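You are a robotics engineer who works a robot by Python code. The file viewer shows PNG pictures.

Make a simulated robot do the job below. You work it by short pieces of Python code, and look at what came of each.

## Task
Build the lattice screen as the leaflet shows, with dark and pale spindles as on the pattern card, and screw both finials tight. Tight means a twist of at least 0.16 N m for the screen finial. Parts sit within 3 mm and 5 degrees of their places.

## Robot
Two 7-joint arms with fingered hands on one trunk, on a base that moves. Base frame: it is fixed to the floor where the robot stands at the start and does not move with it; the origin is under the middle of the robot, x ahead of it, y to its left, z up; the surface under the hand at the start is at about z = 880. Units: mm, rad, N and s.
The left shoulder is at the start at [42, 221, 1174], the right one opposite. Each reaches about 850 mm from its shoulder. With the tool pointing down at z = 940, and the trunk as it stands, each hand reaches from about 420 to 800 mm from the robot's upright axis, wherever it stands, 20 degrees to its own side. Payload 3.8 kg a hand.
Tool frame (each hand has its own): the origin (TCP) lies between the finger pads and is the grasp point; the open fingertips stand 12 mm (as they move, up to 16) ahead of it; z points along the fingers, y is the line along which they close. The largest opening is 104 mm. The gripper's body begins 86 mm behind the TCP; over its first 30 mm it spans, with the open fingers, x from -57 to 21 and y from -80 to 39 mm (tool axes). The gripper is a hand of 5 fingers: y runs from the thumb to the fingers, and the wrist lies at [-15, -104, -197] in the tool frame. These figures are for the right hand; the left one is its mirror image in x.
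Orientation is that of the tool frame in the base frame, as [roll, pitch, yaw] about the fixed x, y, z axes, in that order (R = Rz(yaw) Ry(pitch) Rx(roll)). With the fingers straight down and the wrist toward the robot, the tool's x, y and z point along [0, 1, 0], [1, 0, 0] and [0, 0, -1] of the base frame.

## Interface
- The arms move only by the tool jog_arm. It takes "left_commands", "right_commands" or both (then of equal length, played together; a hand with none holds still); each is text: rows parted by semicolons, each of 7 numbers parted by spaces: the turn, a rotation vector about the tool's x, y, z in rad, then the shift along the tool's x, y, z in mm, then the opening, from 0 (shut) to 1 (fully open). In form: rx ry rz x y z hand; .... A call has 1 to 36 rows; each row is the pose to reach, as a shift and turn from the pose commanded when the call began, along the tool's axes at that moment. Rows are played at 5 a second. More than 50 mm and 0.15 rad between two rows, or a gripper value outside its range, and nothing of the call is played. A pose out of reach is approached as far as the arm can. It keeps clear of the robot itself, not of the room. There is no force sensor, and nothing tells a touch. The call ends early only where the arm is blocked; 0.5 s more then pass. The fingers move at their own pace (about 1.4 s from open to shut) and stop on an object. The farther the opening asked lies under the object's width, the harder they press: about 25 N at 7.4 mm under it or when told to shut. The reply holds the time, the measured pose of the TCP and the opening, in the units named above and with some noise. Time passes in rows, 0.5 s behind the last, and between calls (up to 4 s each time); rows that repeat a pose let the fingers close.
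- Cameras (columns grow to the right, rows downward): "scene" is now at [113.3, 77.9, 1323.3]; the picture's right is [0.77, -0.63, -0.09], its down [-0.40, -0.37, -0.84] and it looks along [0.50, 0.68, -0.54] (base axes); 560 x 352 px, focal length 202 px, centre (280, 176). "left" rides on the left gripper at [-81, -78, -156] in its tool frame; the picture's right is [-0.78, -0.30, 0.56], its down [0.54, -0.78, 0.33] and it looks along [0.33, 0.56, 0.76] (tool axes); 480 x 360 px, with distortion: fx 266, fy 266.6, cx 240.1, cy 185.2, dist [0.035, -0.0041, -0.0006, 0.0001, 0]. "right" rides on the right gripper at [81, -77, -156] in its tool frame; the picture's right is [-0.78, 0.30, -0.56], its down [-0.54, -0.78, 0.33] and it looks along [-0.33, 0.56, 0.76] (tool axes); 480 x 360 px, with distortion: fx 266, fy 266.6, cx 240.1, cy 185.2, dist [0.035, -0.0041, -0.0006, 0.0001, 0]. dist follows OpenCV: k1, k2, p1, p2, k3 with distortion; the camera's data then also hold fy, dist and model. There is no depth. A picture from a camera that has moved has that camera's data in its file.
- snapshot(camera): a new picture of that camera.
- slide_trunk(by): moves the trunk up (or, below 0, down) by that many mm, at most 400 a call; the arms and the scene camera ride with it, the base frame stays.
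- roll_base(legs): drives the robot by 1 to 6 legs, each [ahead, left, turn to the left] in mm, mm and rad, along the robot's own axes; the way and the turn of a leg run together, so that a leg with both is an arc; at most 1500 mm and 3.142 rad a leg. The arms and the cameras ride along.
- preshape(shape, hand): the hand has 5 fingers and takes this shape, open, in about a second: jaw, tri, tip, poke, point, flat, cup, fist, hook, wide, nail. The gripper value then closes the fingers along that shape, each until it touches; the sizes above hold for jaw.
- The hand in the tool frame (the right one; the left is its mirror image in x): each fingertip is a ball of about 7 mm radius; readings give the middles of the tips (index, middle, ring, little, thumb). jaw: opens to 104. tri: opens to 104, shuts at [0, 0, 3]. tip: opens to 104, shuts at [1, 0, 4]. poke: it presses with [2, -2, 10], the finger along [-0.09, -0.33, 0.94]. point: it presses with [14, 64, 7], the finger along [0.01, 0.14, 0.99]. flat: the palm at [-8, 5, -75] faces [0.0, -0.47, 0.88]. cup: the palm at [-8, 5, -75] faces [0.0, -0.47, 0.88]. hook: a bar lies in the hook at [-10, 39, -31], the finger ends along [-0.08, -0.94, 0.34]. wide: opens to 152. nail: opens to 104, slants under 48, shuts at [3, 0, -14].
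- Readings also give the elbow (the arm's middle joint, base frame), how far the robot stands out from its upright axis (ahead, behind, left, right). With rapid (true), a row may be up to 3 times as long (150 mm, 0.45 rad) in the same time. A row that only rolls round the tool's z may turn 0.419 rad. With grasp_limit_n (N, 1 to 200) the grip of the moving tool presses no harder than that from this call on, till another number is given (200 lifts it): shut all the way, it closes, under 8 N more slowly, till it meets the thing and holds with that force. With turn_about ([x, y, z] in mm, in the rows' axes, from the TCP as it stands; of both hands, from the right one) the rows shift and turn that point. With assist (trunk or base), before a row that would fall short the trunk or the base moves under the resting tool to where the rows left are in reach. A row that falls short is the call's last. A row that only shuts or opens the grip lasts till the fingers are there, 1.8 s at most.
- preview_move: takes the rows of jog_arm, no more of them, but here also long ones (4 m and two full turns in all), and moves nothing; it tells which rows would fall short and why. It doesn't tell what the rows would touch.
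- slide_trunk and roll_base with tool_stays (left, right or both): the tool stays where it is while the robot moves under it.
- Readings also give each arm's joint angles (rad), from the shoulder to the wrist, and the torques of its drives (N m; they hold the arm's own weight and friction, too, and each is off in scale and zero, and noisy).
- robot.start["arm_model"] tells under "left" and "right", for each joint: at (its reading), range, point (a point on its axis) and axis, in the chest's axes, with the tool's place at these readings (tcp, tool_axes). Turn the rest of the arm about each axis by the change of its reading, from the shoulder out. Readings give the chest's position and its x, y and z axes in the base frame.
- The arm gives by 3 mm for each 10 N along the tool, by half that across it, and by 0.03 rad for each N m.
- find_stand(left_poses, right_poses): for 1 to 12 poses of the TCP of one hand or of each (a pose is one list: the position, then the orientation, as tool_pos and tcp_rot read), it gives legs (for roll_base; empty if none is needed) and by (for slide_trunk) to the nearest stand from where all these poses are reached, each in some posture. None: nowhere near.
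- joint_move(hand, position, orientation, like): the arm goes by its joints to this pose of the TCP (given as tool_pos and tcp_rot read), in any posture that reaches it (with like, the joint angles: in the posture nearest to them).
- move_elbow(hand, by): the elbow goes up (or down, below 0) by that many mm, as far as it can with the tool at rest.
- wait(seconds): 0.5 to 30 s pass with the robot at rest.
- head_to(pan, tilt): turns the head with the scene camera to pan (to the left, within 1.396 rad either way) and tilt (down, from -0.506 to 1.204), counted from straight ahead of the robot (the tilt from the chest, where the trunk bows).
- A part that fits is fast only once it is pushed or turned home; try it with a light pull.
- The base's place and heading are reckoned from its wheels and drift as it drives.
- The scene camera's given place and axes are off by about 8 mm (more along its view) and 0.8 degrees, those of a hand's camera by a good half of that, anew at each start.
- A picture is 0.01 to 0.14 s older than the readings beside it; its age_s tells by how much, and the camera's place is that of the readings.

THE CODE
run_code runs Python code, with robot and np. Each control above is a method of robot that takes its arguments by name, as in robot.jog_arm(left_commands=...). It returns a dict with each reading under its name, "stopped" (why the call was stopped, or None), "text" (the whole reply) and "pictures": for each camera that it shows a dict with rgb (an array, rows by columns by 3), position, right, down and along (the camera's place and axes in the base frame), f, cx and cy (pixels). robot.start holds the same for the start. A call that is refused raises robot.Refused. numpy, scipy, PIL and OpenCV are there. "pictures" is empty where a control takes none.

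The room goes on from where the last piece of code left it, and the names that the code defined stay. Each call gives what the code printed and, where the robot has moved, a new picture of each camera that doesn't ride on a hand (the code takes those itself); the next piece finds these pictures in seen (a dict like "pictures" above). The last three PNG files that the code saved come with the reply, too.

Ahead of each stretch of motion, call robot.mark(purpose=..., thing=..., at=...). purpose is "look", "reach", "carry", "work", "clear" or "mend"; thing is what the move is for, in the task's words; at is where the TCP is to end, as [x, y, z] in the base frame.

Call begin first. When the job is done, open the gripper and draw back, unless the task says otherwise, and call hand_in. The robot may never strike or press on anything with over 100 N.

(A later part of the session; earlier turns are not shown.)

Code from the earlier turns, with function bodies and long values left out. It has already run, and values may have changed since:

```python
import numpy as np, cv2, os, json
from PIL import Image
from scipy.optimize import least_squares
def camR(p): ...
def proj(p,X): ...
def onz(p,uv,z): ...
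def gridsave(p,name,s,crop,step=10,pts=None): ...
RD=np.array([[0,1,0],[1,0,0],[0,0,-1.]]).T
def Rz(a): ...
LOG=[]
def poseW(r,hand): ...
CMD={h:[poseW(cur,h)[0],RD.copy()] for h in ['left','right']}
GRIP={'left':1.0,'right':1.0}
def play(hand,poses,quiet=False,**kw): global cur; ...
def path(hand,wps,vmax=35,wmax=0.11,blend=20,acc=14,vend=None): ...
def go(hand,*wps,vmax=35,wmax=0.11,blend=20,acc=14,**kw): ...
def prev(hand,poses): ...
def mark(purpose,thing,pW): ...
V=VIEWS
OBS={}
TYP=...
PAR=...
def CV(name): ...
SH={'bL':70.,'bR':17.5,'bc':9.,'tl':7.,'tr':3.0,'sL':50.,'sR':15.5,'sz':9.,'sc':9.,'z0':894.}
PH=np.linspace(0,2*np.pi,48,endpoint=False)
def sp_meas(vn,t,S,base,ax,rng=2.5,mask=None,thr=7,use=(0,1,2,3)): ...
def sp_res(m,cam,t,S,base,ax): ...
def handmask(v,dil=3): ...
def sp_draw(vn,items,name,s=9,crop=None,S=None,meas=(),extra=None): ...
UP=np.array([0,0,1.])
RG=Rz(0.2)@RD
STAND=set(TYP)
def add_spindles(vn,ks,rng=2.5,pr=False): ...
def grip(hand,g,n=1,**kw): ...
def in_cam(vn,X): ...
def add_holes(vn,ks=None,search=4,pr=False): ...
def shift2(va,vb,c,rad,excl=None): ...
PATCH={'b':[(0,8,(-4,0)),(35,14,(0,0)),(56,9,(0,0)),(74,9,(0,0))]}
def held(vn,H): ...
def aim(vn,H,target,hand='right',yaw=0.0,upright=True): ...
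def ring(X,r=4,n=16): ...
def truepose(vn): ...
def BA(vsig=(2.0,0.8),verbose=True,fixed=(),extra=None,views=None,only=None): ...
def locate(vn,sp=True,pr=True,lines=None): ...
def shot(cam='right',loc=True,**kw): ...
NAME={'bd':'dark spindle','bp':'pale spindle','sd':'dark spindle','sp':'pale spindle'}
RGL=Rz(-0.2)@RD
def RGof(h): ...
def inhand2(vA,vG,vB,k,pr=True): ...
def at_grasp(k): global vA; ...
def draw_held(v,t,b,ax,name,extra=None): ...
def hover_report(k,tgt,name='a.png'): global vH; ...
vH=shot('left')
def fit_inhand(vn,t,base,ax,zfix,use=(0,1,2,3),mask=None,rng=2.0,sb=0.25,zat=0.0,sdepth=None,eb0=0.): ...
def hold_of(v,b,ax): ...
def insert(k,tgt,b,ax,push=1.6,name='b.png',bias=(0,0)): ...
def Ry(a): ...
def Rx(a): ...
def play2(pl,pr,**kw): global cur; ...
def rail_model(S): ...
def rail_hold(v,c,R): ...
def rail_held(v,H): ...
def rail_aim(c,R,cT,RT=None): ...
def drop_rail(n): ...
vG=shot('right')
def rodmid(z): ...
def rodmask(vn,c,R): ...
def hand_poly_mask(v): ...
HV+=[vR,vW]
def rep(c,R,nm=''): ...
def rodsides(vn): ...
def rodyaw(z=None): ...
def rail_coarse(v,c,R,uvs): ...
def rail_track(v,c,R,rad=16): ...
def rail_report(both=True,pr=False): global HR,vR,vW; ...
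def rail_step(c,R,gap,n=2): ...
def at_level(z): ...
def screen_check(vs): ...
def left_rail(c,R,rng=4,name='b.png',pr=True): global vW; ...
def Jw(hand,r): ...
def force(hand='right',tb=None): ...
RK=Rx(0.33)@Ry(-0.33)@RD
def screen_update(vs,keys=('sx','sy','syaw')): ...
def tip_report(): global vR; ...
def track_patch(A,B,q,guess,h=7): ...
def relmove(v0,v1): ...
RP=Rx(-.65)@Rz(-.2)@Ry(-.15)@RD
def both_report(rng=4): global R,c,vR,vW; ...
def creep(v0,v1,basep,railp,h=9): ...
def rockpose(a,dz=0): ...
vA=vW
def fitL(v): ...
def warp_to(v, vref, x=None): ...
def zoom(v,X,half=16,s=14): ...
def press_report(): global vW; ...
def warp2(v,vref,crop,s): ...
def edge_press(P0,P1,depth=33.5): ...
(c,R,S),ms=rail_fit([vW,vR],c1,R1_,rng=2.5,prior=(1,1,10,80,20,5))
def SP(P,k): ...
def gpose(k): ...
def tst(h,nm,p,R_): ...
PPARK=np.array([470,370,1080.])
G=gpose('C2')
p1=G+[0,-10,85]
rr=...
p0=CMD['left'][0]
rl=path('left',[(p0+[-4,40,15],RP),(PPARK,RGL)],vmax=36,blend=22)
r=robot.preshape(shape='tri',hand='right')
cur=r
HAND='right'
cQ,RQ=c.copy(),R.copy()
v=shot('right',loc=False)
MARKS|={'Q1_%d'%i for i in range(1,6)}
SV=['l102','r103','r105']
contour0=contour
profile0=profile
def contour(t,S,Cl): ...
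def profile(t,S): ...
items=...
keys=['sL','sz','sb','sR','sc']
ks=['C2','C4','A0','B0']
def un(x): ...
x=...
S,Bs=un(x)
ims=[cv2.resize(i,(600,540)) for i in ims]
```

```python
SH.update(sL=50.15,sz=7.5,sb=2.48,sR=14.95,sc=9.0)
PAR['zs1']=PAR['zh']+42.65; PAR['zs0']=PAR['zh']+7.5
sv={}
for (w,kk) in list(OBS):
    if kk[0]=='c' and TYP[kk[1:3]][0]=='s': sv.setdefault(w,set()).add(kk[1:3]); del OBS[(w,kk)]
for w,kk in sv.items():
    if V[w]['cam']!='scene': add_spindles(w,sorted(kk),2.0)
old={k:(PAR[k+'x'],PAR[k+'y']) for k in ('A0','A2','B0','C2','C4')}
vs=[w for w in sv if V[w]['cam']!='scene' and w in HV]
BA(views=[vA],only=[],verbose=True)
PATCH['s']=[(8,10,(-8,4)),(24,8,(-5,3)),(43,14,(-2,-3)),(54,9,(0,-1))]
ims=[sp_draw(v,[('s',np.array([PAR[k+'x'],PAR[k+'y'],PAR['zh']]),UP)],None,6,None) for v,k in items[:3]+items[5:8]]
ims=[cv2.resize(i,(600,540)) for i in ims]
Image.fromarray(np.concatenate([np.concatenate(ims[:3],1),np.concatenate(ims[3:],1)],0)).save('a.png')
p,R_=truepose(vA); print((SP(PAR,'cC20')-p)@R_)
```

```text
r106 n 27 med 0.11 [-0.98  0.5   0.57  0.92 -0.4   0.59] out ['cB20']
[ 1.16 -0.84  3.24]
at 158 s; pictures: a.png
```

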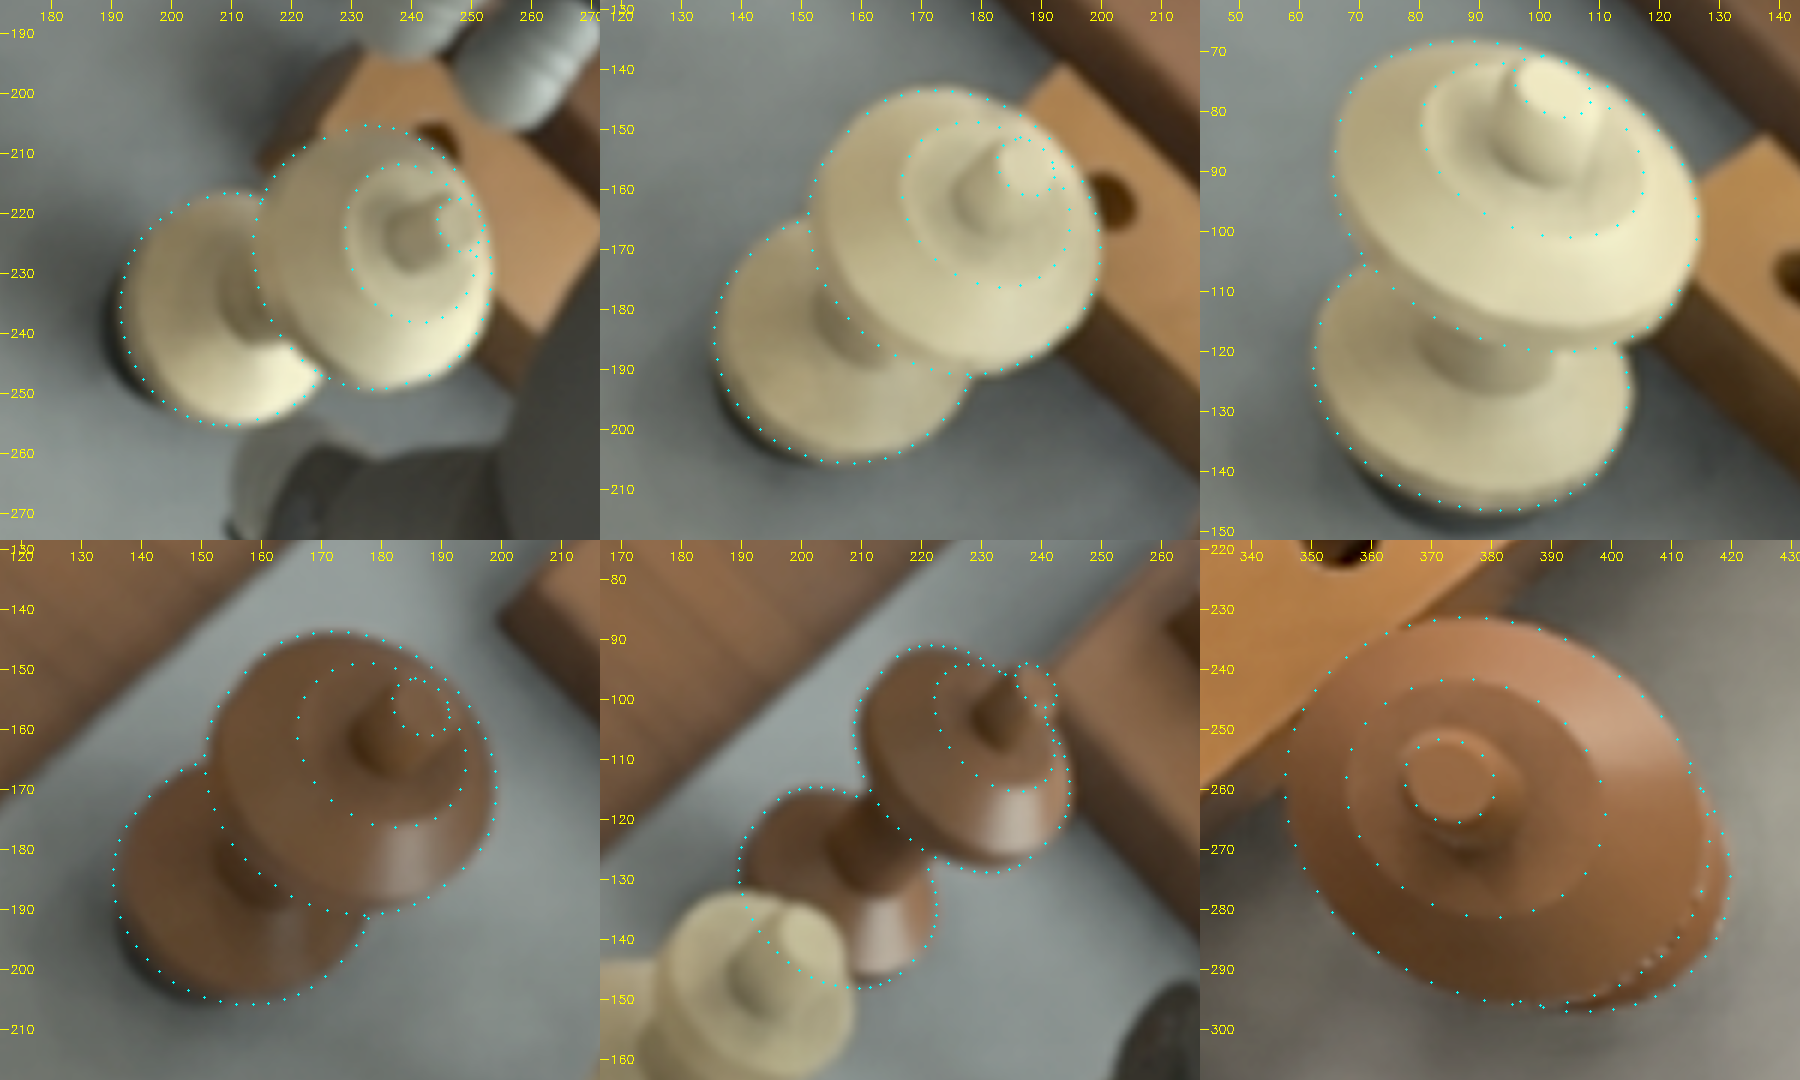

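```python
for r in LOG:
    for h in ('right','left'):
        if r[h+'_shape']=='tri' and poseW(r,h)[0][2]<940: print(r['clock'],h,np.round(poseW(r,h)[0]),r[h+'_grip_width'],[r[h+'_fingertips'][i] for i in (0,1,4)])
r=robot.snapshot(camera='right'); print([k for k in r]); print(r.get('right_fingertips'),r.get('right_grip_width'),r.get('clock'))
```

```text
11.6 right [510. -22. 937.] 51.8 [[9.5, 33.3, 4.3], [-9.5, 33.0, 4.5], [0.2, -33.7, 3.0]]
13.3 right [510. -23. 937.] 26.6 [[8.7, 18.4, 4.3], [-8.7, 19.0, 3.8], [0.6, -21.8, 3.3]]
23.1 right [508.  97. 937.] 51.9 [[8.2, 32.8, 3.6], [-9.1, 32.6, 3.2], [0.1, -33.6, 3.5]]
24.6 right [508.  97. 937.] 26.7 [[9.1, 17.9, 4.5], [-9.3, 20.1, 3.9], [-0.6, -24.2, 2.7]]
33.9 right [438.  96. 938.] 52.2 [[9.3, 33.1, 4.0], [-9.6, 33.0, 4.1], [-0.8, -33.5, 2.7]]
35.4 right [439.  96. 938.] 26.0 [[9.5, 18.0, 3.4], [-8.7, 18.0, 3.3], [0.3, -24.5, 3.2]]
44.9 right [508. -80. 937.] 51.3 [[8.2, 33.3, 4.5], [-7.8, 32.3, 3.7], [0.3, -35.0, 3.1]]
46.6 right [508. -80. 937.] 26.2 [[8.6, 17.4, 3.7], [-7.6, 19.1, 2.8], [0.3, -23.7, 3.1]]
62.6 left [442. -21. 934.] 47.4 [[-8.9, 31.1, 3.8], [8.6, 30.8, 4.1], [0.4, -30.4, 3.0]]
64.1 left [442. -21. 934.] 26.5 [[-9.3, 20.7, 3.8], [8.3, 19.0, 4.2], [1.1, -21.0, 3.2]]
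77.4 right [ 509. -267.  902.] 37.3 [[9.0, 25.1, 3.8], [-8.0, 26.5, 4.3], [-0.4, -27.6, 3.4]]
78.7 right [ 509. -267.  902.] 18.5 [[9.7, 13.5, 4.0], [-8.4, 14.1, 4.4], [0.4, -20.3, 2.2]]
['stopped', 'text', 'taken', 'pictures']
None None None
at 158 s; pictures: none, as the robot has not moved
```

```python
v=shot('right')
ims=[cv2.resize(V[n]['rgb'][160:300,180:290],None,fx=5,fy=5,interpolation=cv2.INTER_CUBIC) for n in ('r3',vA,v)]
Image.fromarray(np.concatenate(ims,1)).save('a.png'); print(V['r3']['tips'],V['r3']['w'])
print(r['text'])
```

```text
r107 n 27 med 0.13 [-1.01  0.46  0.55  0.91 -0.39  0.59] out ['cB20']
[[  9.5  33.3   4.3]
 [ -9.5  33.    4.5]
 [-23.9  -6.8 -54.4]
 [-36.8  -8.2 -61.3]
 [  0.2 -33.7   3. ]] 51.8
taken
at 158 s; pictures: a.png
```

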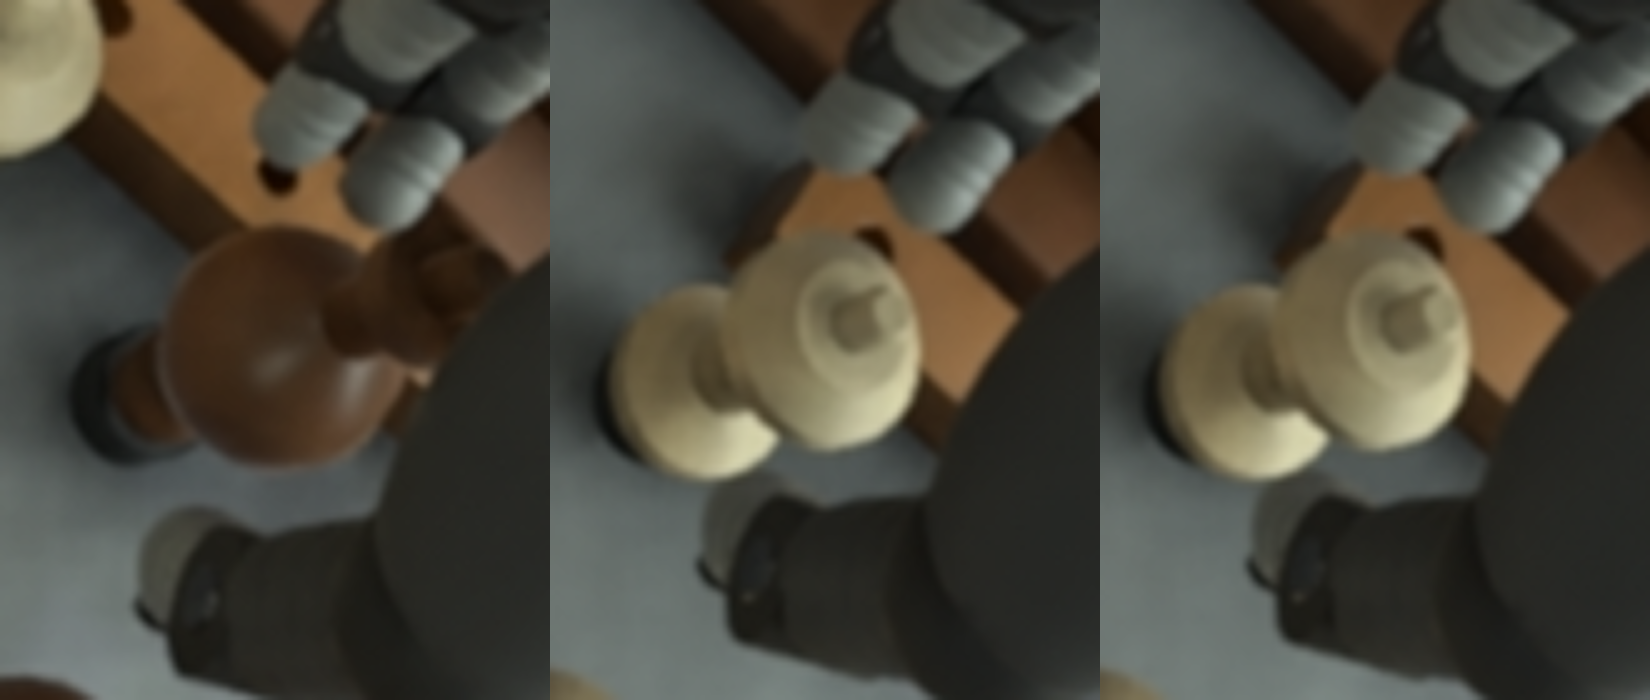

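```python
def qhole(n,i): return SP(PAR,'Q%d_%d'%(n,i))
def do_grab(k,force=12):
    global vG
    grip(HAND,0.0,grasp_limit_n=force); print([cur[HAND+'_fingertips'][i] for i in (0,1,4)])
    STAND.discard(k); vG=shot(HAND,pr=False)
    H=inhand2(vA,vG,vG,k,pr=True); b,ax=held(vG,H); t=TYP[k][0]
    b0=np.array([PAR[k+'x'],PAR[k+'y'],PAR['zh']])
    (b1,a1),m=fit_inhand(vA,t,b0,UP,0.1,sb=1,mask=handmask(V[vA]))
    (b2,a2),m=fit_inhand(vG,t,b,ax,0.1,sb=1,mask=handmask(V[vG]))
    print('patch: foot',b-b0,'lean',ax[:2]*1000,'| edge before',b1-b0,a1[:2]*1000,'after',b2-b0,a2[:2]*1000)
    draw_held(vG,t,b,ax,'a.png'); return H
H=do_grab('C2')
```

```text
t 159.7 right at [509.13  37.16 944.6 ] err [-0.16 -0.03 -0.2 ] rot err mrad [-4.24  0.77 -1.8 ] w 23.4
[[8.6, 15.2, 3.7], [-9.6, 14.5, 5.1], [-0.4, -24.4, 3.2]]
grip [[-1.28, 0.04], [-1.79, 0.37], [-2.68, -0.62], [-2.67, -0.58]] since [[0.0, 0.0], [0.0, 0.0], [0.0, 0.0], [0.0, 0.0]] -> foot [-1.04  0.22] lean mrad [-32.45 -15.74]
patch: foot [-1.    0.23  0.44] lean [-32.16 -15.76] | edge before [0.07 0.01 0.  ] [ 0.67 -3.48] after [-0.73  0.22  0.44] [-31.36 -18.22]
at 160 s; pictures: scene, a.png
```

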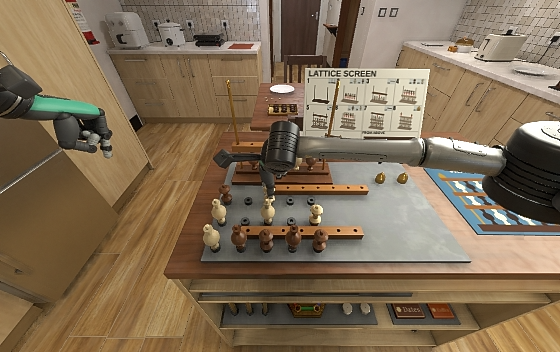

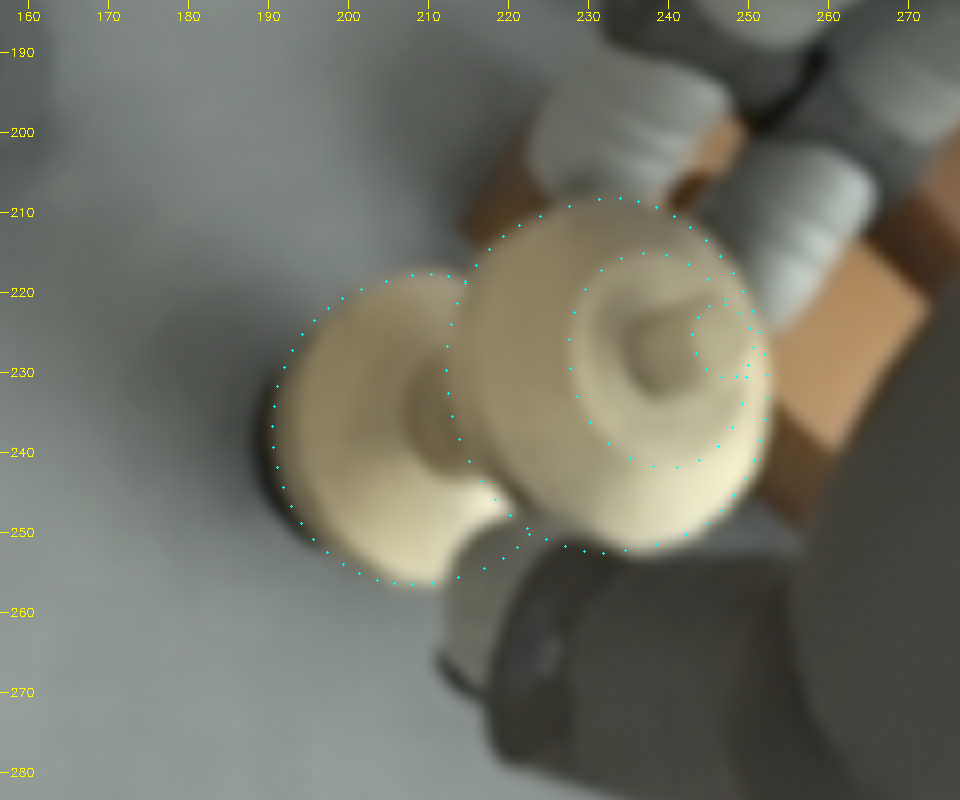

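```python
def gpose(k):
    if TYP[k][0]=='b': return np.array([PAR[k+'x']+1.5,PAR[k+'y']+0.3,PAR['zball']+3.7])
    return np.array([PAR[k+'x']+3.0,PAR[k+'y']+1.0,944.8])
RAILS=[(cQ,RQ)]
shot0=shot
def shot(cam='right',loc=True,**kw):
    n=shot0(cam,loc=False)
    if cam!='scene':
        m=np.zeros((360,480),bool)
        for c_,R_ in RAILS:
            if ((c_+np.array([[0,147,0],[0,-147,0]])-V[n]['position'])@V[n]['along']).min()>15: m|=rodmask(n,c_,R_)
        V[n]['extra_mask']=m
    if loc: locate(n,**kw)
    return n
def carry(k,H,tgt,zsafe,hov=24,mid=None,blend=26):
    pT,RT=aim(vG,H,tgt+[0,0,hov],HAND); p0,R0=CMD[HAND][0].copy(),CMD[HAND][1].copy()
    mark('carry',NAME[TYP[k]],pT-[0,0,hov])
    zt=max(zsafe,pT[2]+22)
    go(HAND,(np.r_[p0[:2],zsafe],R0),*( [(np.array(m_),RT) for m_ in mid] if mid is not None else []),(np.r_[pT[:2],zt],RT),(pT,RT),vmax=34,acc=9,blend=blend)
    MARKS.add('h'+k)
    return hover_report(k,tgt)
tgt=qhole(1,1); b,ax=carry('C2',H,tgt,1045)
gridsave(V[vH],'b.png',2.5,(0,0,480,360),20,proj(CV(vH),np.array([SP(PAR,k) for (w,k) in OBS if w==vH])));
```

```text
t 162.5 right at [ 627.74   88.28 1078.5 ] err [-0.19 -2.19  1.43] rot err mrad [-0.51 -2.2   3.07] w 19.8
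r109 n 22 med 0.04 [ 0.03 -0.4   1.29  1.18 -1.42 -0.4 ] out ['Q1_1']
grip [[-1.28, 0.04], [-1.79, 0.37], [-2.68, -0.62], [-2.67, -0.58]] since [[0.92, 0.34], [0.92, 0.2], [1.79, 0.24], [1.73, 0.27]] -> foot [0.69 0.46] lean mrad [-32.45 -15.74]
r109 foot-hole [ 1.64 -0.18 24.57] lean [-3.39 -3.15]
target hole seen at [-1.31  0.88  0.  ]
edge fit [ 1.01 -0.55 24.56] [10.86 -0.24]
at 163 s; pictures: scene, a.png, b.png
```

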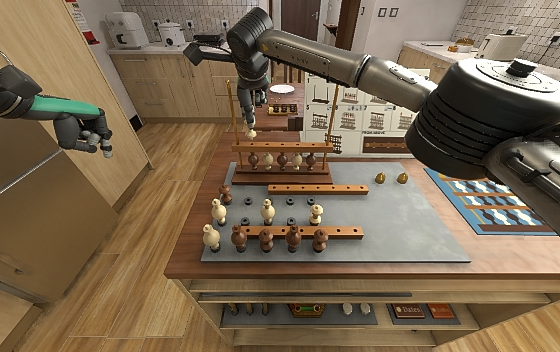

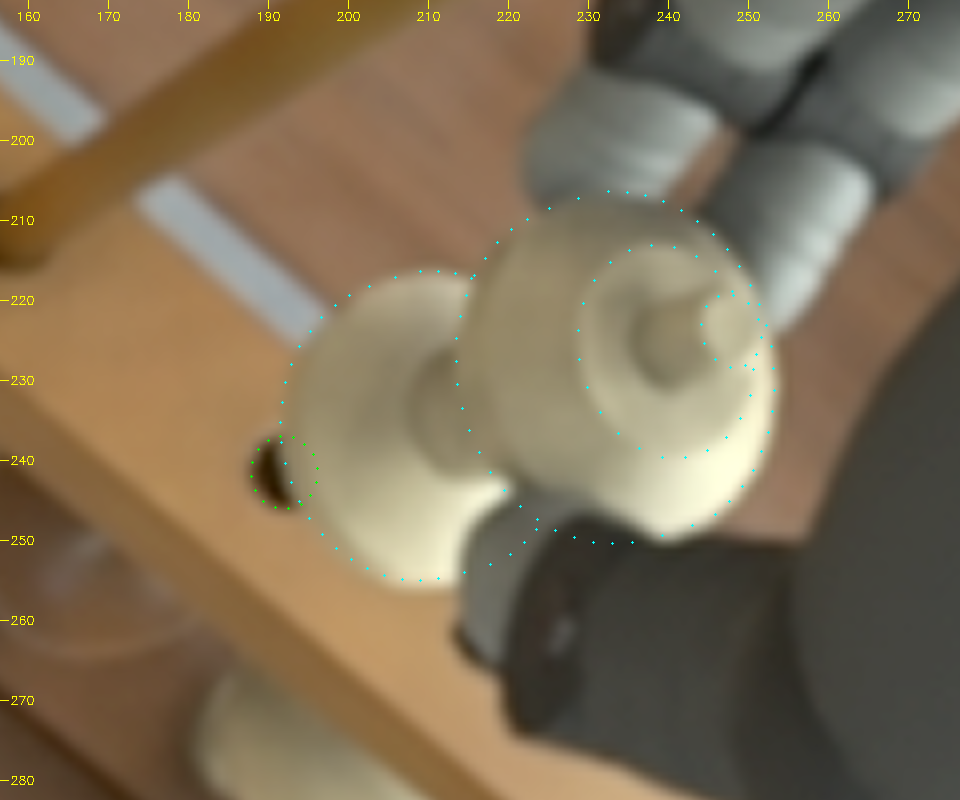

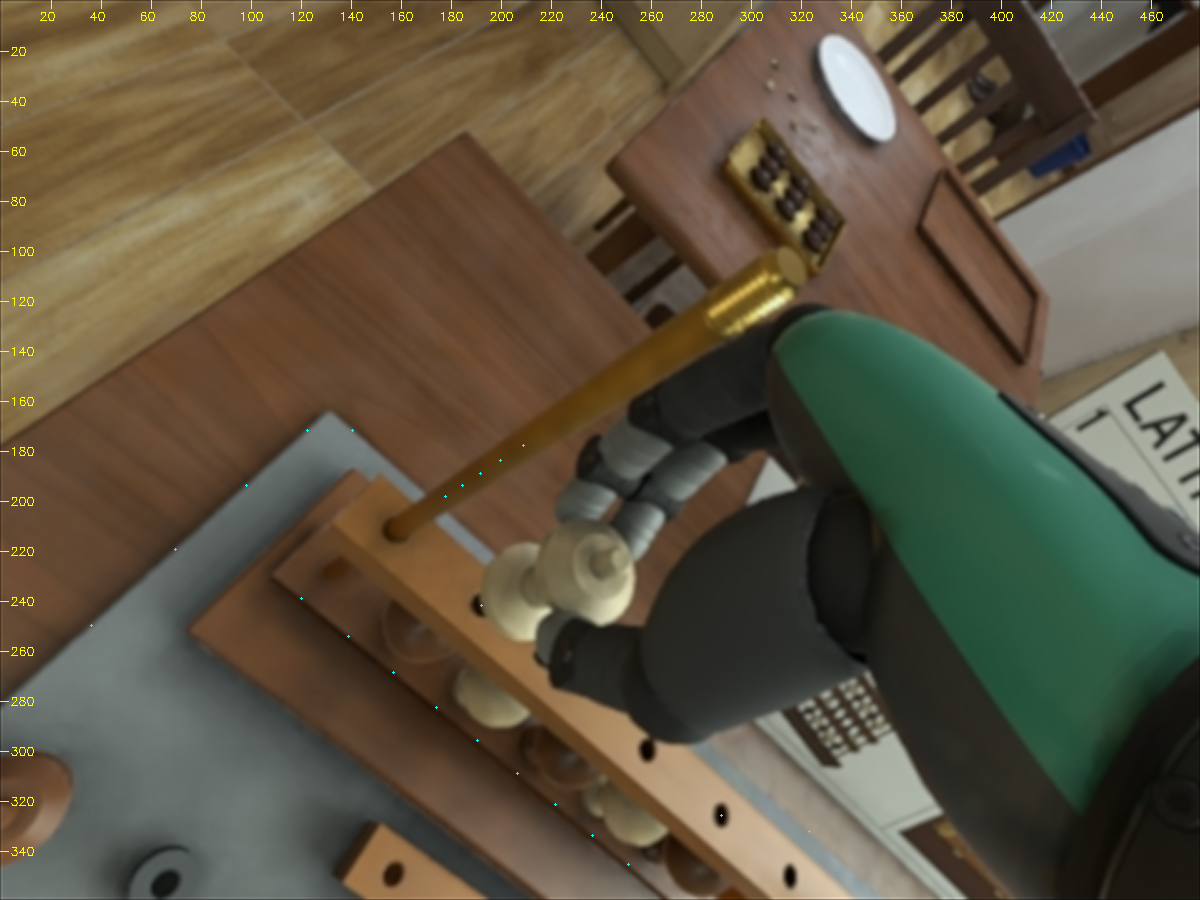

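```python
def inhand2(vA,vG,vB,k,pr=True):
    t=TYP[k][0]; b=np.array([PAR[k+'x'],PAR[k+'y'],PAR['zh']]); cam=CV(vA); Z=[];D1=[];D2=[]
    ex=handmask(V[vA],5)|handmask(V[vG],5); sg=np.array([1 if V[vA]['cam']=='right' else -1,1])
    for z,rad,o in PATCH[t]:
        o=sg*o; c=proj(cam,b+UP*z); s=shift2(vA,vG,c+o,rad,ex); s2=shift2(vG,vB,c+o+s,rad,ex) if vB!=vG else np.zeros(2)
        Z.append(z); X=onz(cam,c+s,b[2]+z); D1.append((X-(b+UP*z))[:2]); D2.append((onz(cam,c+s+s2,b[2]+z)-X)[:2])
    Z=np.array(Z);D1=np.array(D1);D2=np.array(D2); A=np.c_[np.ones(len(Z)),Z/50]
    Dm=D1+D2 if t=='s' else D1
    co=np.array([least_squares(lambda x:A@x-Dm[:,j],np.linalg.lstsq(A[:-1],Dm[:-1,j],rcond=None)[0],loss='cauchy',f_scale=0.3).x for j in (0,1)]).T; co[1]/=50
    if t=='b': co[0]+=np.median(D2[1:],0)
    if pr: print('grip',D1.round(2).tolist(),'since',D2.round(2).tolist(),'-> foot',co[0],'lean mrad',co[1]*1000)
    base=b+np.r_[co[0],0]; ax=np.r_[co[1],1]; ax/=np.linalg.norm(ax)
    return in_cam(vA,base),ax@camR(cam)
MARKS.discard('Q1_1')
b,ax=hover_report('C2',tgt); print(b-tgt,ax)
insert('C2',tgt,b,ax)
```

```text
r110 n 22 med 0.04 [ 0.04 -0.9   1.67  0.96 -1.46 -0.47] out []
grip [[-1.28, 0.04], [-1.79, 0.37], [-2.68, -0.62], [-2.67, -0.58]] since [[0.93, 0.36], [0.92, 0.13], [1.8, 0.24], [1.73, 0.27]] -> foot [-0.36  0.61] lean mrad [-11.85 -17.98]
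r110 foot-hole [ 0.49 -0.04 24.56] lean [16.69 -5.4 ]
target hole seen at [-1.41  0.88  0.  ]
edge fit [ 0.72 -0.47 24.57] [15.24 -1.81]
[ 0.6  -0.26 24.57] [ 0.02 -0.    1.  ]
t 163.9 right at [ 626.99   89.32 1053.1 ] err [ 0.41 -1.57  2.16] rot err mrad [ 1.37 -2.91  2.28] w 20.6
r111 n 17 med 0.04 [-1.07 -0.89 -0.09  0.67 -0.15  0.8 ] out []
r111 foot-hole rigid [ 0.23  0.15 -0.61] refit [ 0.37  0.23 -0.56] lean [ 0.6  -4.54]
at 164 s; pictures: scene, a.png, b.png
```

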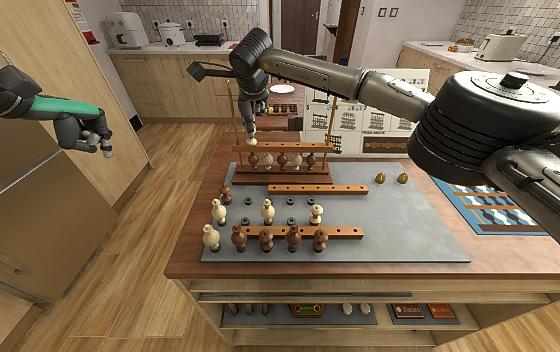

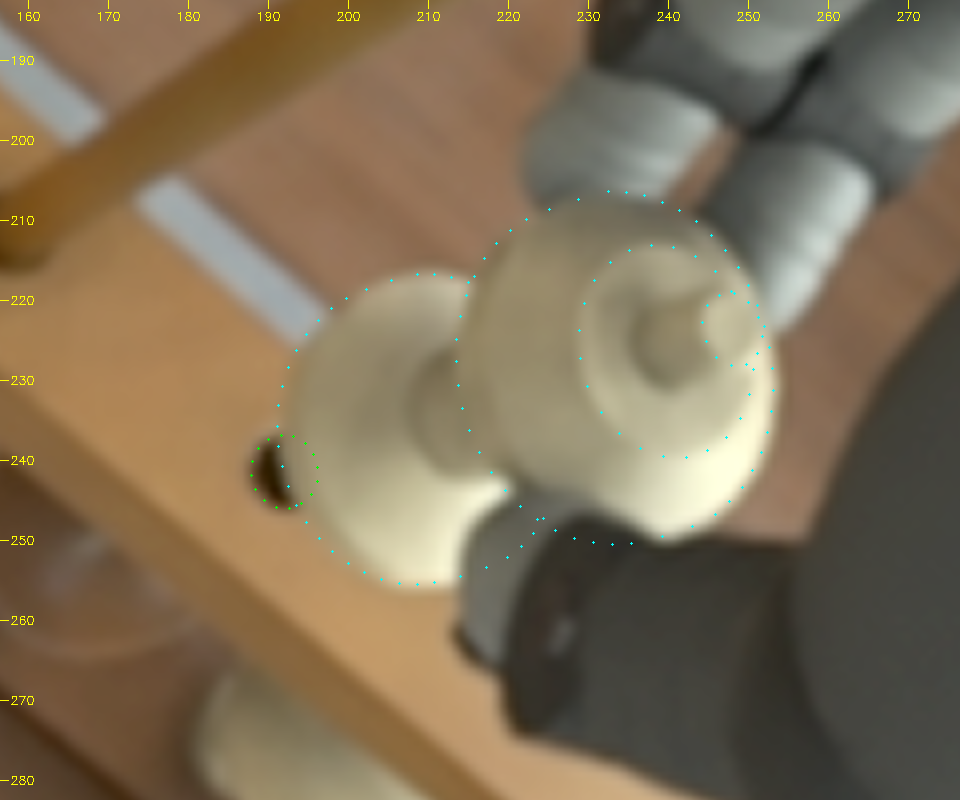

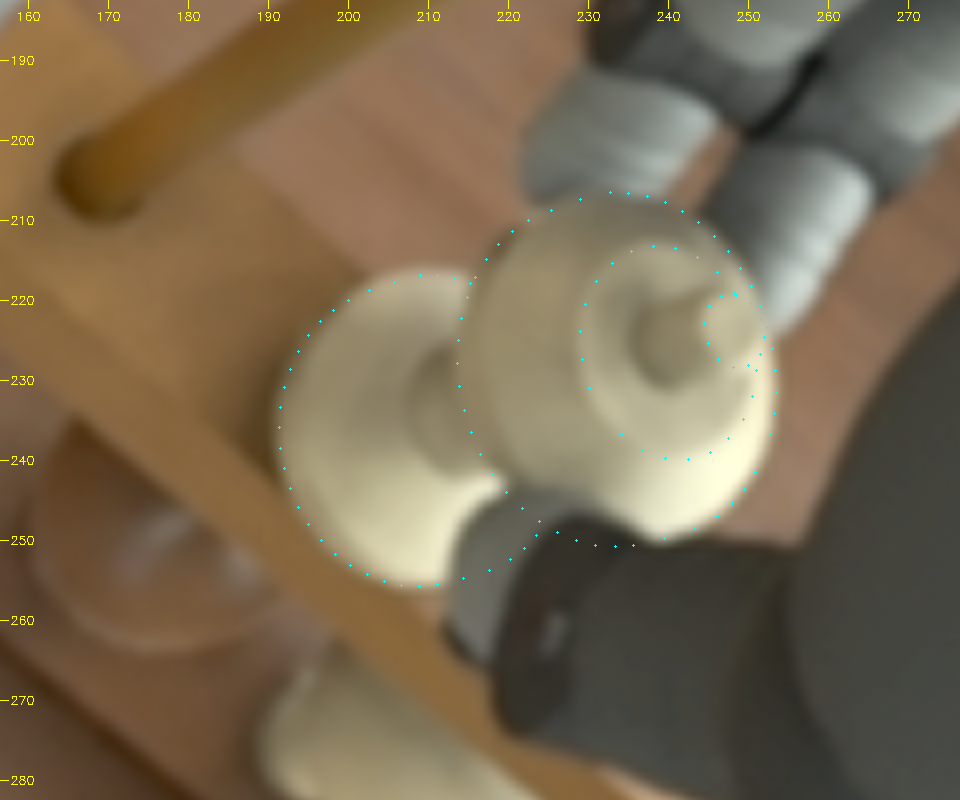

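```python
def next_pick(kold,k,zsafe,Rg=None,mid=None,op=0.5,up=38):
    Rg=RGof(HAND) if Rg is None else Rg
    p0,R0=CMD[HAND][0].copy(),CMD[HAND][1].copy(); G=gpose(k)
    wps=[(p0+[0,0,up],R0)]+[(np.array(m_,float),Rg) for m_ in (mid or [])]+[(np.r_[G[:2],zsafe],Rg),(G,Rg)]
    g0=GRIP[HAND]; GRIP[HAND]=op; rows=path(HAND,wps,vmax=34,acc=11,blend=22); GRIP[HAND]=g0
    t=prev(HAND,rows)
    if not t.startswith('every row'): print(t); return
    mark('clear',NAME[TYP[kold]],p0+[0,0,up]); grip(HAND,op,quiet=True)
    mark('reach',NAME[TYP[k]],G); play(HAND,rows)
    d=at_grasp(k); print([cur[HAND+'_fingertips'][i] for i in (0,1,4)])
    draw_held(vA,TYP[k][0],np.array([PAR[k+'x'],PAR[k+'y'],PAR['zh']]),UP,'a.png'); return d
next_pick('C2','C4',1030,mid=[(552,92,1085)])
```

```text
t 168.4 right at [508.57 153.56 946.4 ] err [-1.07 -2.55  1.6 ] rot err mrad [0.86 0.78 1.2 ] w 52.1
r112 n 15 med 0.11 [ 0.77 -1.63 -1.76  0.89  0.11  0.39] out ['cB40']
C4 in tool [-0.38 -2.65  4.77] track [-0.31 -0.05 -0.13] seen
[[9.1, 32.8, 4.4], [-8.1, 32.6, 3.9], [0.0, -34.0, 2.4]]
at 168 s; pictures: scene, a.png
```

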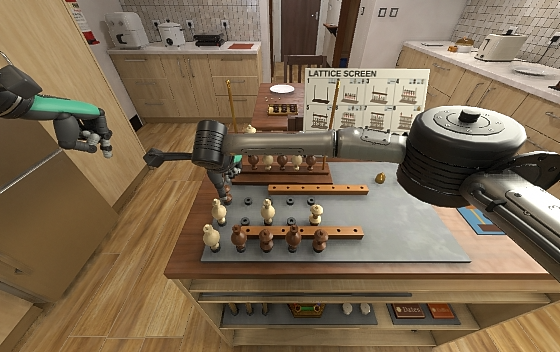

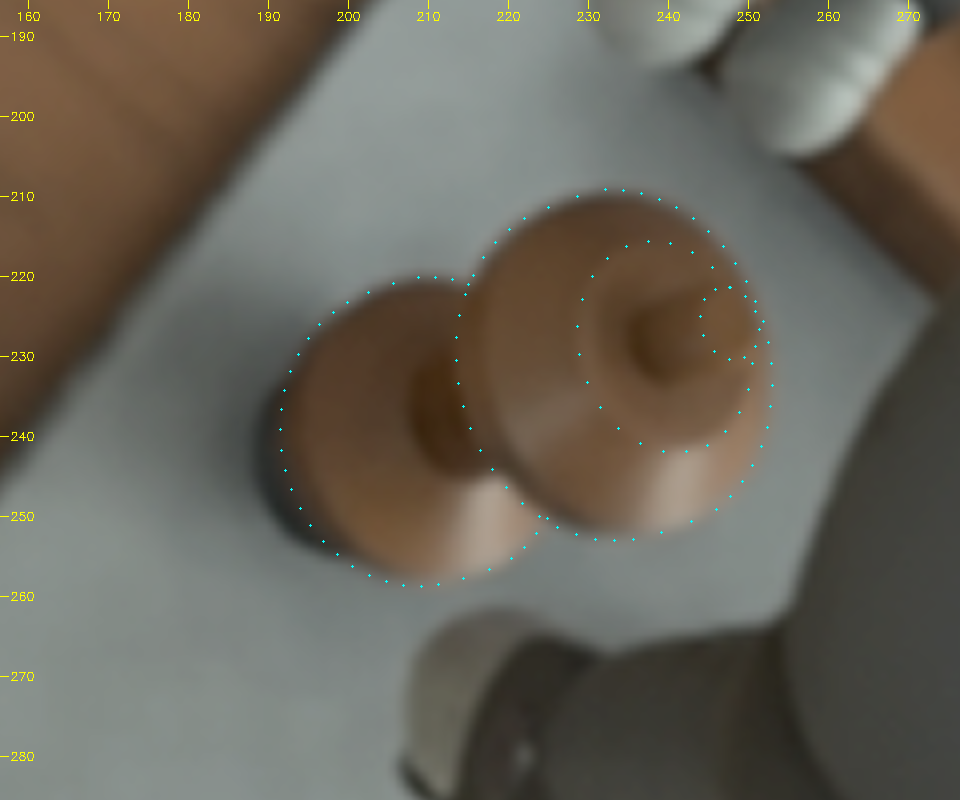

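```python
def do_grab(k,force=12,want=None):
    global vG
    t=TYP[k][0]; p,R_=truepose(vA); d=(SP(PAR,'c%s0'%k)-p)@R_
    want=np.array(want if want is not None else ((0,-2.2,3.2) if t=='s' else (0,-1.2,2.8))); e=d-want; e[np.abs(e)<0.8]=0
    p0,R0=CMD[HAND]
    play(HAND,[(p0+R_@e,R0,0.0)] if not e.any() else [(p0+R_@e,R0,GRIP[HAND]),(p0+R_@e,R0,0.0)],grasp_limit_n=force); print('corr',e,[cur[HAND+'_fingertips'][i] for i in (0,1,4)])
    STAND.discard(k); vG=shot(HAND,pr=False)
    b0=np.array([PAR[k+'x'],PAR[k+'y'],PAR['zh']]); b,ax=b0,UP
    for it in range(2): (b,ax),m=fit_inhand(vG,t,b,ax,0.1,sb=1.5,mask=handmask(V[vG]),rng=3.0 if it==0 else 2.0)
    print('in grip: foot',b-b0,'lean',ax[:2]*1000,'n',len(m['idx'])); draw_held(vG,t,b,ax,'c.png')
    return hold_of(vG,b,ax)
def hover2(k,H,tgt,name='a.png'):
    global vH
    t=TYP[k][0]; vH=shot(HAND); b,ax=held(vH,H); cam=CV(vH)
    ex=handmask(V[vH],5)|handmask(V[vG],5); sg=np.array([1 if HAND=='right' else -1,1]); Z=[];D=[]
    for z,rad,o in PATCH[t]:
        X0=b+ax*z; c_=proj(cam,X0); s=shift2(vG,vH,c_+sg*o,rad,ex); Z.append(z); D.append((onz(cam,c_+s,X0[2])-X0)[:2])
    Z=np.array(Z);D=np.array(D); i0=1 if t=='b' else 0; A=np.c_[np.ones(len(Z)),Z/50][i0:]
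    co=np.linalg.lstsq(A,D[i0:],rcond=None)[0]; co[1]/=50
    b1=b+np.r_[co[0],0]; a1=ax+np.r_[co[1],0]; a1/=np.linalg.norm(a1)
    (b2,a2),m=fit_inhand(vH,t,b1,a1,0.1,sb=1.0,mask=handmask(V[vH]))
    print('since grip',D.round(2).tolist(),'\n rigid',b-tgt,ax[:2]*1000,'\n patch',b1-tgt,a1[:2]*1000,'\n edge ',b2-tgt,a2[:2]*1000)
    bm=(b1+b2)/2; am=(a1+a2)/np.linalg.norm(a1+a2); draw_held(vH,t,bm,am,name,ring(tgt)); return bm,am
def carry(k,H,tgt,zsafe,hov=24,mid=None,blend=26,over=22):
    pT,RT=aim(vG,H,tgt+[0,0,hov],HAND); p0,R0=CMD[HAND][0].copy(),CMD[HAND][1].copy()
    zt=max(zsafe,pT[2]+over)
    rows=path(HAND,[(np.r_[p0[:2],zsafe],R0)]+[(np.array(m_,float),RT) for m_ in (mid or [])]+[(np.r_[pT[:2],zt],RT),(pT,RT)],vmax=34,acc=9,blend=blend)
    t=prev(HAND,rows)
    if not t.startswith('every row'): print(t); return
    mark('carry',NAME[TYP[k]],pT-[0,0,hov]); play(HAND,rows); MARKS.add('h'+k)
    return hover2(k,H,tgt)
H=do_grab('C4')
MARKS.discard('Q1_2'); tgt=qhole(1,2)
b,ax=carry('C4',H,tgt,1045,mid=[(555,60,1110)],over=40)
```

```text
t 170.4 right at [508.58 155.84 945.4 ] err [-1.07 -0.27  2.17] rot err mrad [0.86 0.78 1.2 ] w 22.4
corr [0.   0.   1.57] [[8.4, 16.0, 4.9], [-9.9, 16.0, 3.6], [0.1, -20.7, 3.0]]
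in grip: foot [ 1.02 -0.65  0.  ] lean [33.65 13.09] n 58
t 173.7 right at [ 625.08   45.84 1074.1 ] err [ 0.48 -1.16 -1.98] rot err mrad [-3.47  1.33  0.1 ] w 21.9
r114 n 21 med 0.08 [-2.61 -0.94 -1.41 -1.02 -0.51 -0.45] out []
since grip [[0.31, -0.74], [0.01, -0.5], [-0.31, -0.56], [-0.42, -0.26]] 
 rigid [ 1.36 -0.6  22.36] [2.49 2.86] 
 patch [ 1.77 -1.39 22.36] [-13.53  11.25] 
 edge  [ 1.84 -1.09 22.36] [-9.83  0.21]
at 174 s; pictures: scene, c.png, a.png
```

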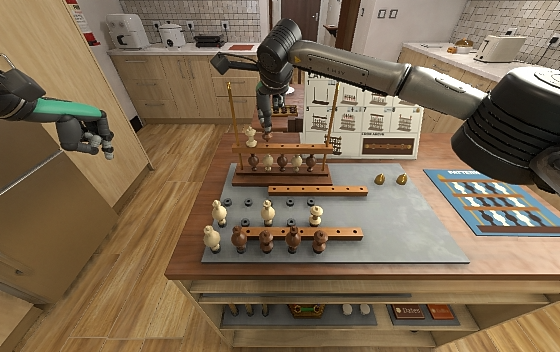

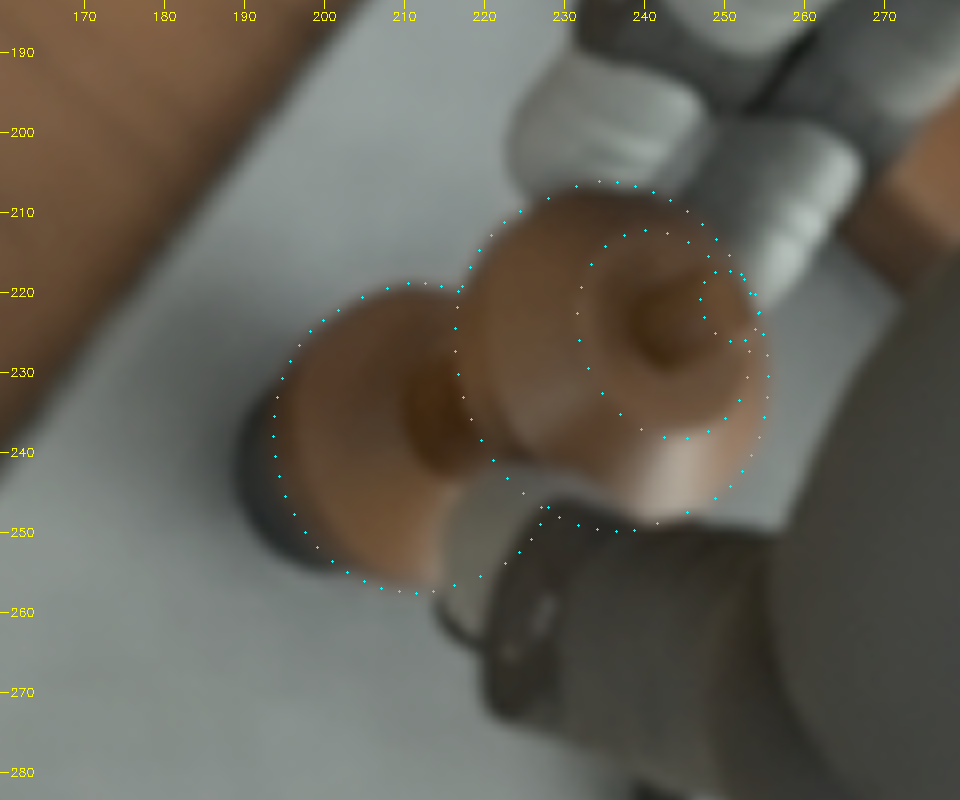

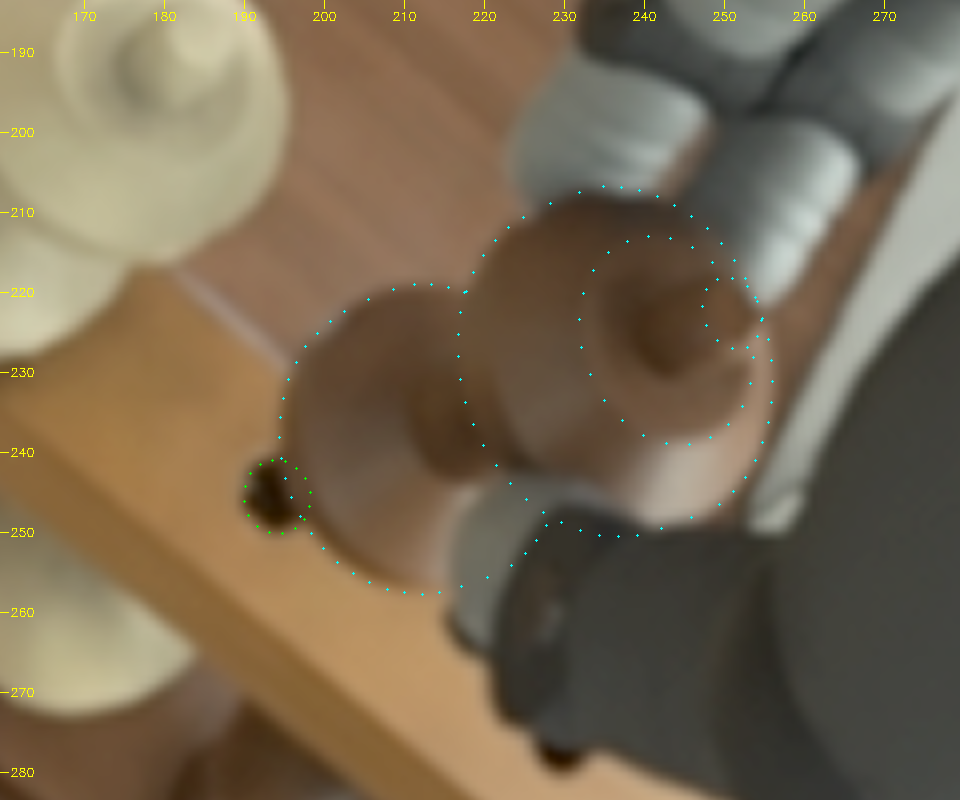

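```python
insert('C4',tgt,b,ax,bias=(0.2,-0.15))
```

```text
t 175.2 right at [ 623.17   46.06 1051.9 ] err [-0.38 -1.76 -0.24] rot err mrad [-0.2  -4.44 -0.86] w 22.6
r115 n 22 med 0.08 [-1.66  0.33 -1.12  0.67  0.18  0.13] out []
r115 foot-hole rigid [-0.58  0.12 -0.4 ] refit [-0.37 -0.09 -0.25] lean [-4.   -0.13]
at 175 s; pictures: scene, b.png
```

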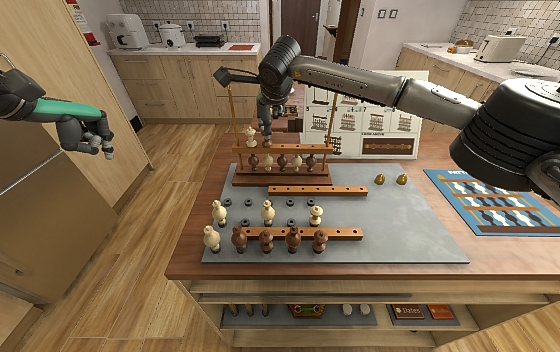

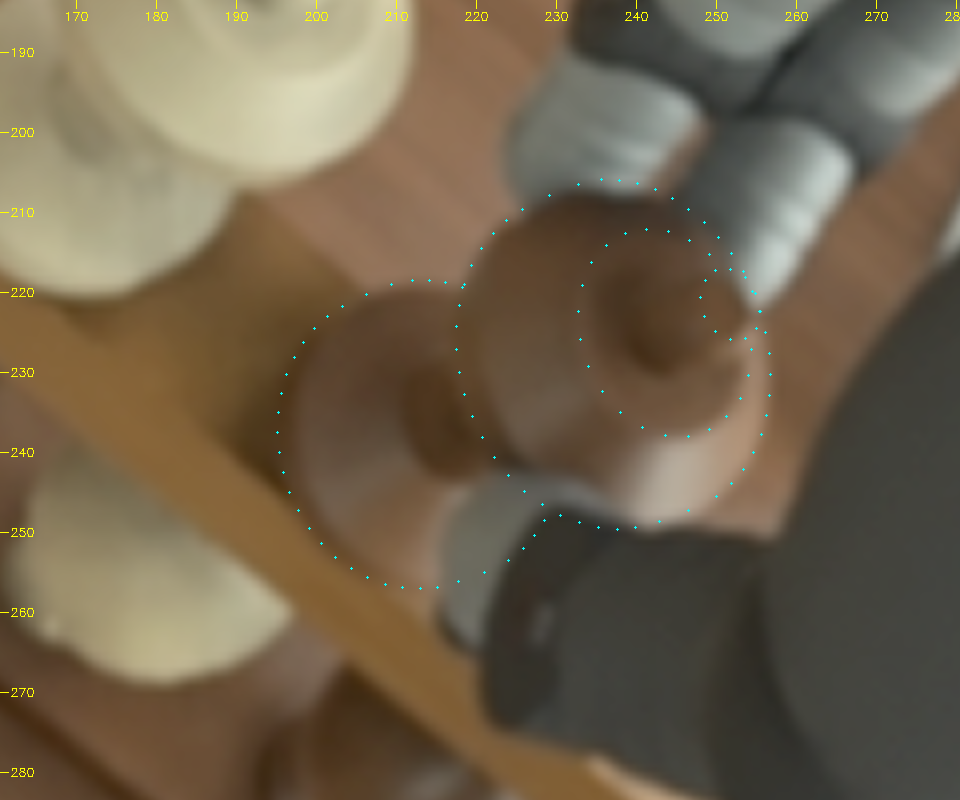

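```python
def gpose(k):
    if TYP[k][0]=='b': return np.array([PAR[k+'x']+1.3,PAR[k+'y']+0.3,PAR['zball']+3.7])
    return np.array([PAR[k+'x']+1.5,PAR[k+'y']+0.6,944.0])
next_pick('C4','A2',1030,op=0.45)
```

```text
t 180.3 right at [368.96  33.97 943.1 ] err [-0.98 -2.08 -0.9 ] rot err mrad [ 2.08 -0.19 -2.8 ] w 47.1
r116 n 24 med 0.12 [ 1.26 -0.27 -0.66 -0.09 -1.55  0.06] out ['cA31']
A2 in tool [0.11 0.02 1.87] track [-1.67 -0.8  -2.23] seen
[[9.4, 30.0, 3.9], [-8.5, 30.1, 3.7], [0.2, -32.0, 3.2]]
at 180 s; pictures: scene, a.png
```

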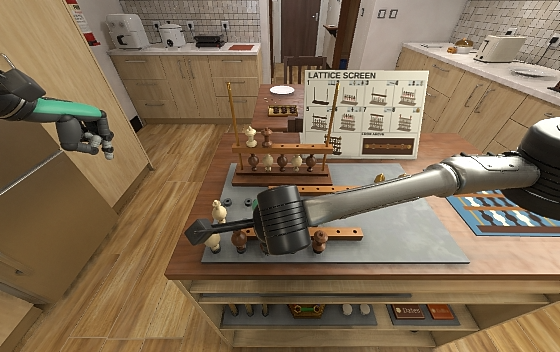

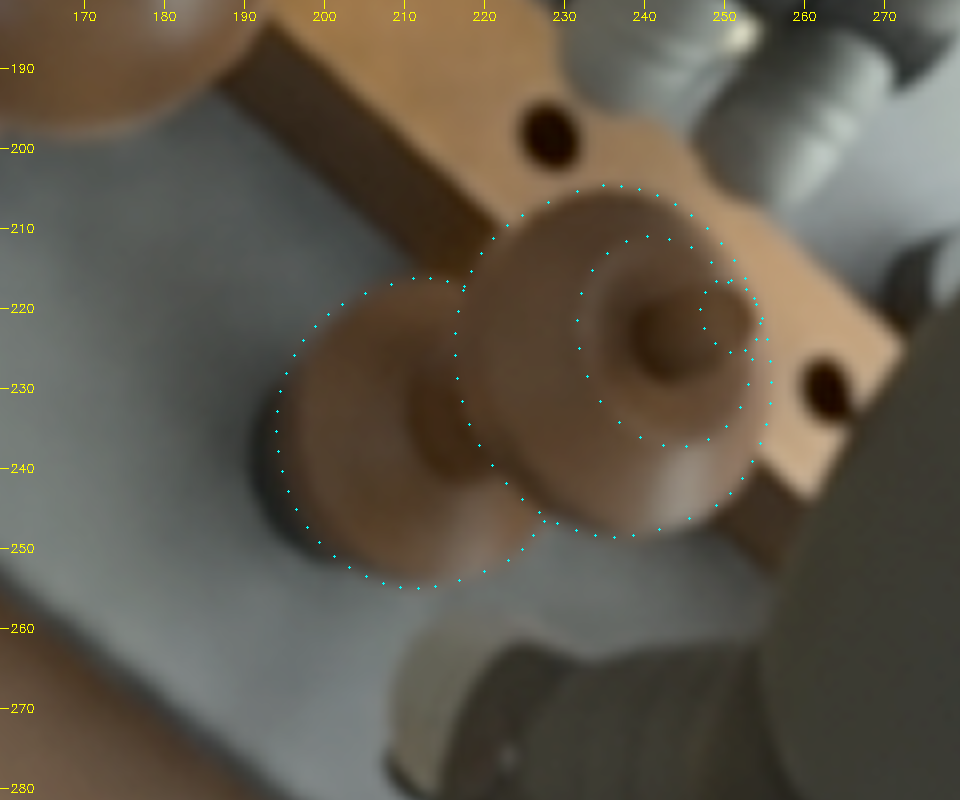

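```python
H=do_grab('A2',want=(0,-0.9,3.0))
MARKS.discard('Q1_3'); tgt=qhole(1,3)
b,ax=carry('A2',H,tgt,1055,over=20)
```

```text
t 182.4 right at [368.79  34.85 944.7 ] err [-2.06 -1.38 -0.43] rot err mrad [ 2.08 -0.19 -2.8 ] w 21.6
corr [ 0.    0.92 -1.13] [[8.4, 17.0, 4.1], [-7.5, 16.1, 4.6], [0.0, -20.8, 3.5]]
in grip: foot [ 0.26  0.73 -0.  ] lean [  5.24 -21.1 ] n 44
t 186.0 right at [ 626.18    0.49 1079.  ] err [-0.11 -2.67  1.07] rot err mrad [-1.76  2.23  2.16] w 21.1
r118 n 24 med 0.10 [-3.5   0.11  1.28 -0.29  0.92  0.9 ] out []
since grip [[0.26, -0.55], [0.42, 0.25], [0.34, 0.11], [0.41, 0.07]] 
 rigid [ 0.73 -0.65 25.44] [2.61 4.73] 
 patch [ 1.01 -1.04 25.44] [ 4.95 15.93] 
 edge  [ 0.93 -1.83 25.44] [ 5.19 32.98]
at 186 s; pictures: scene, c.png, a.png
```

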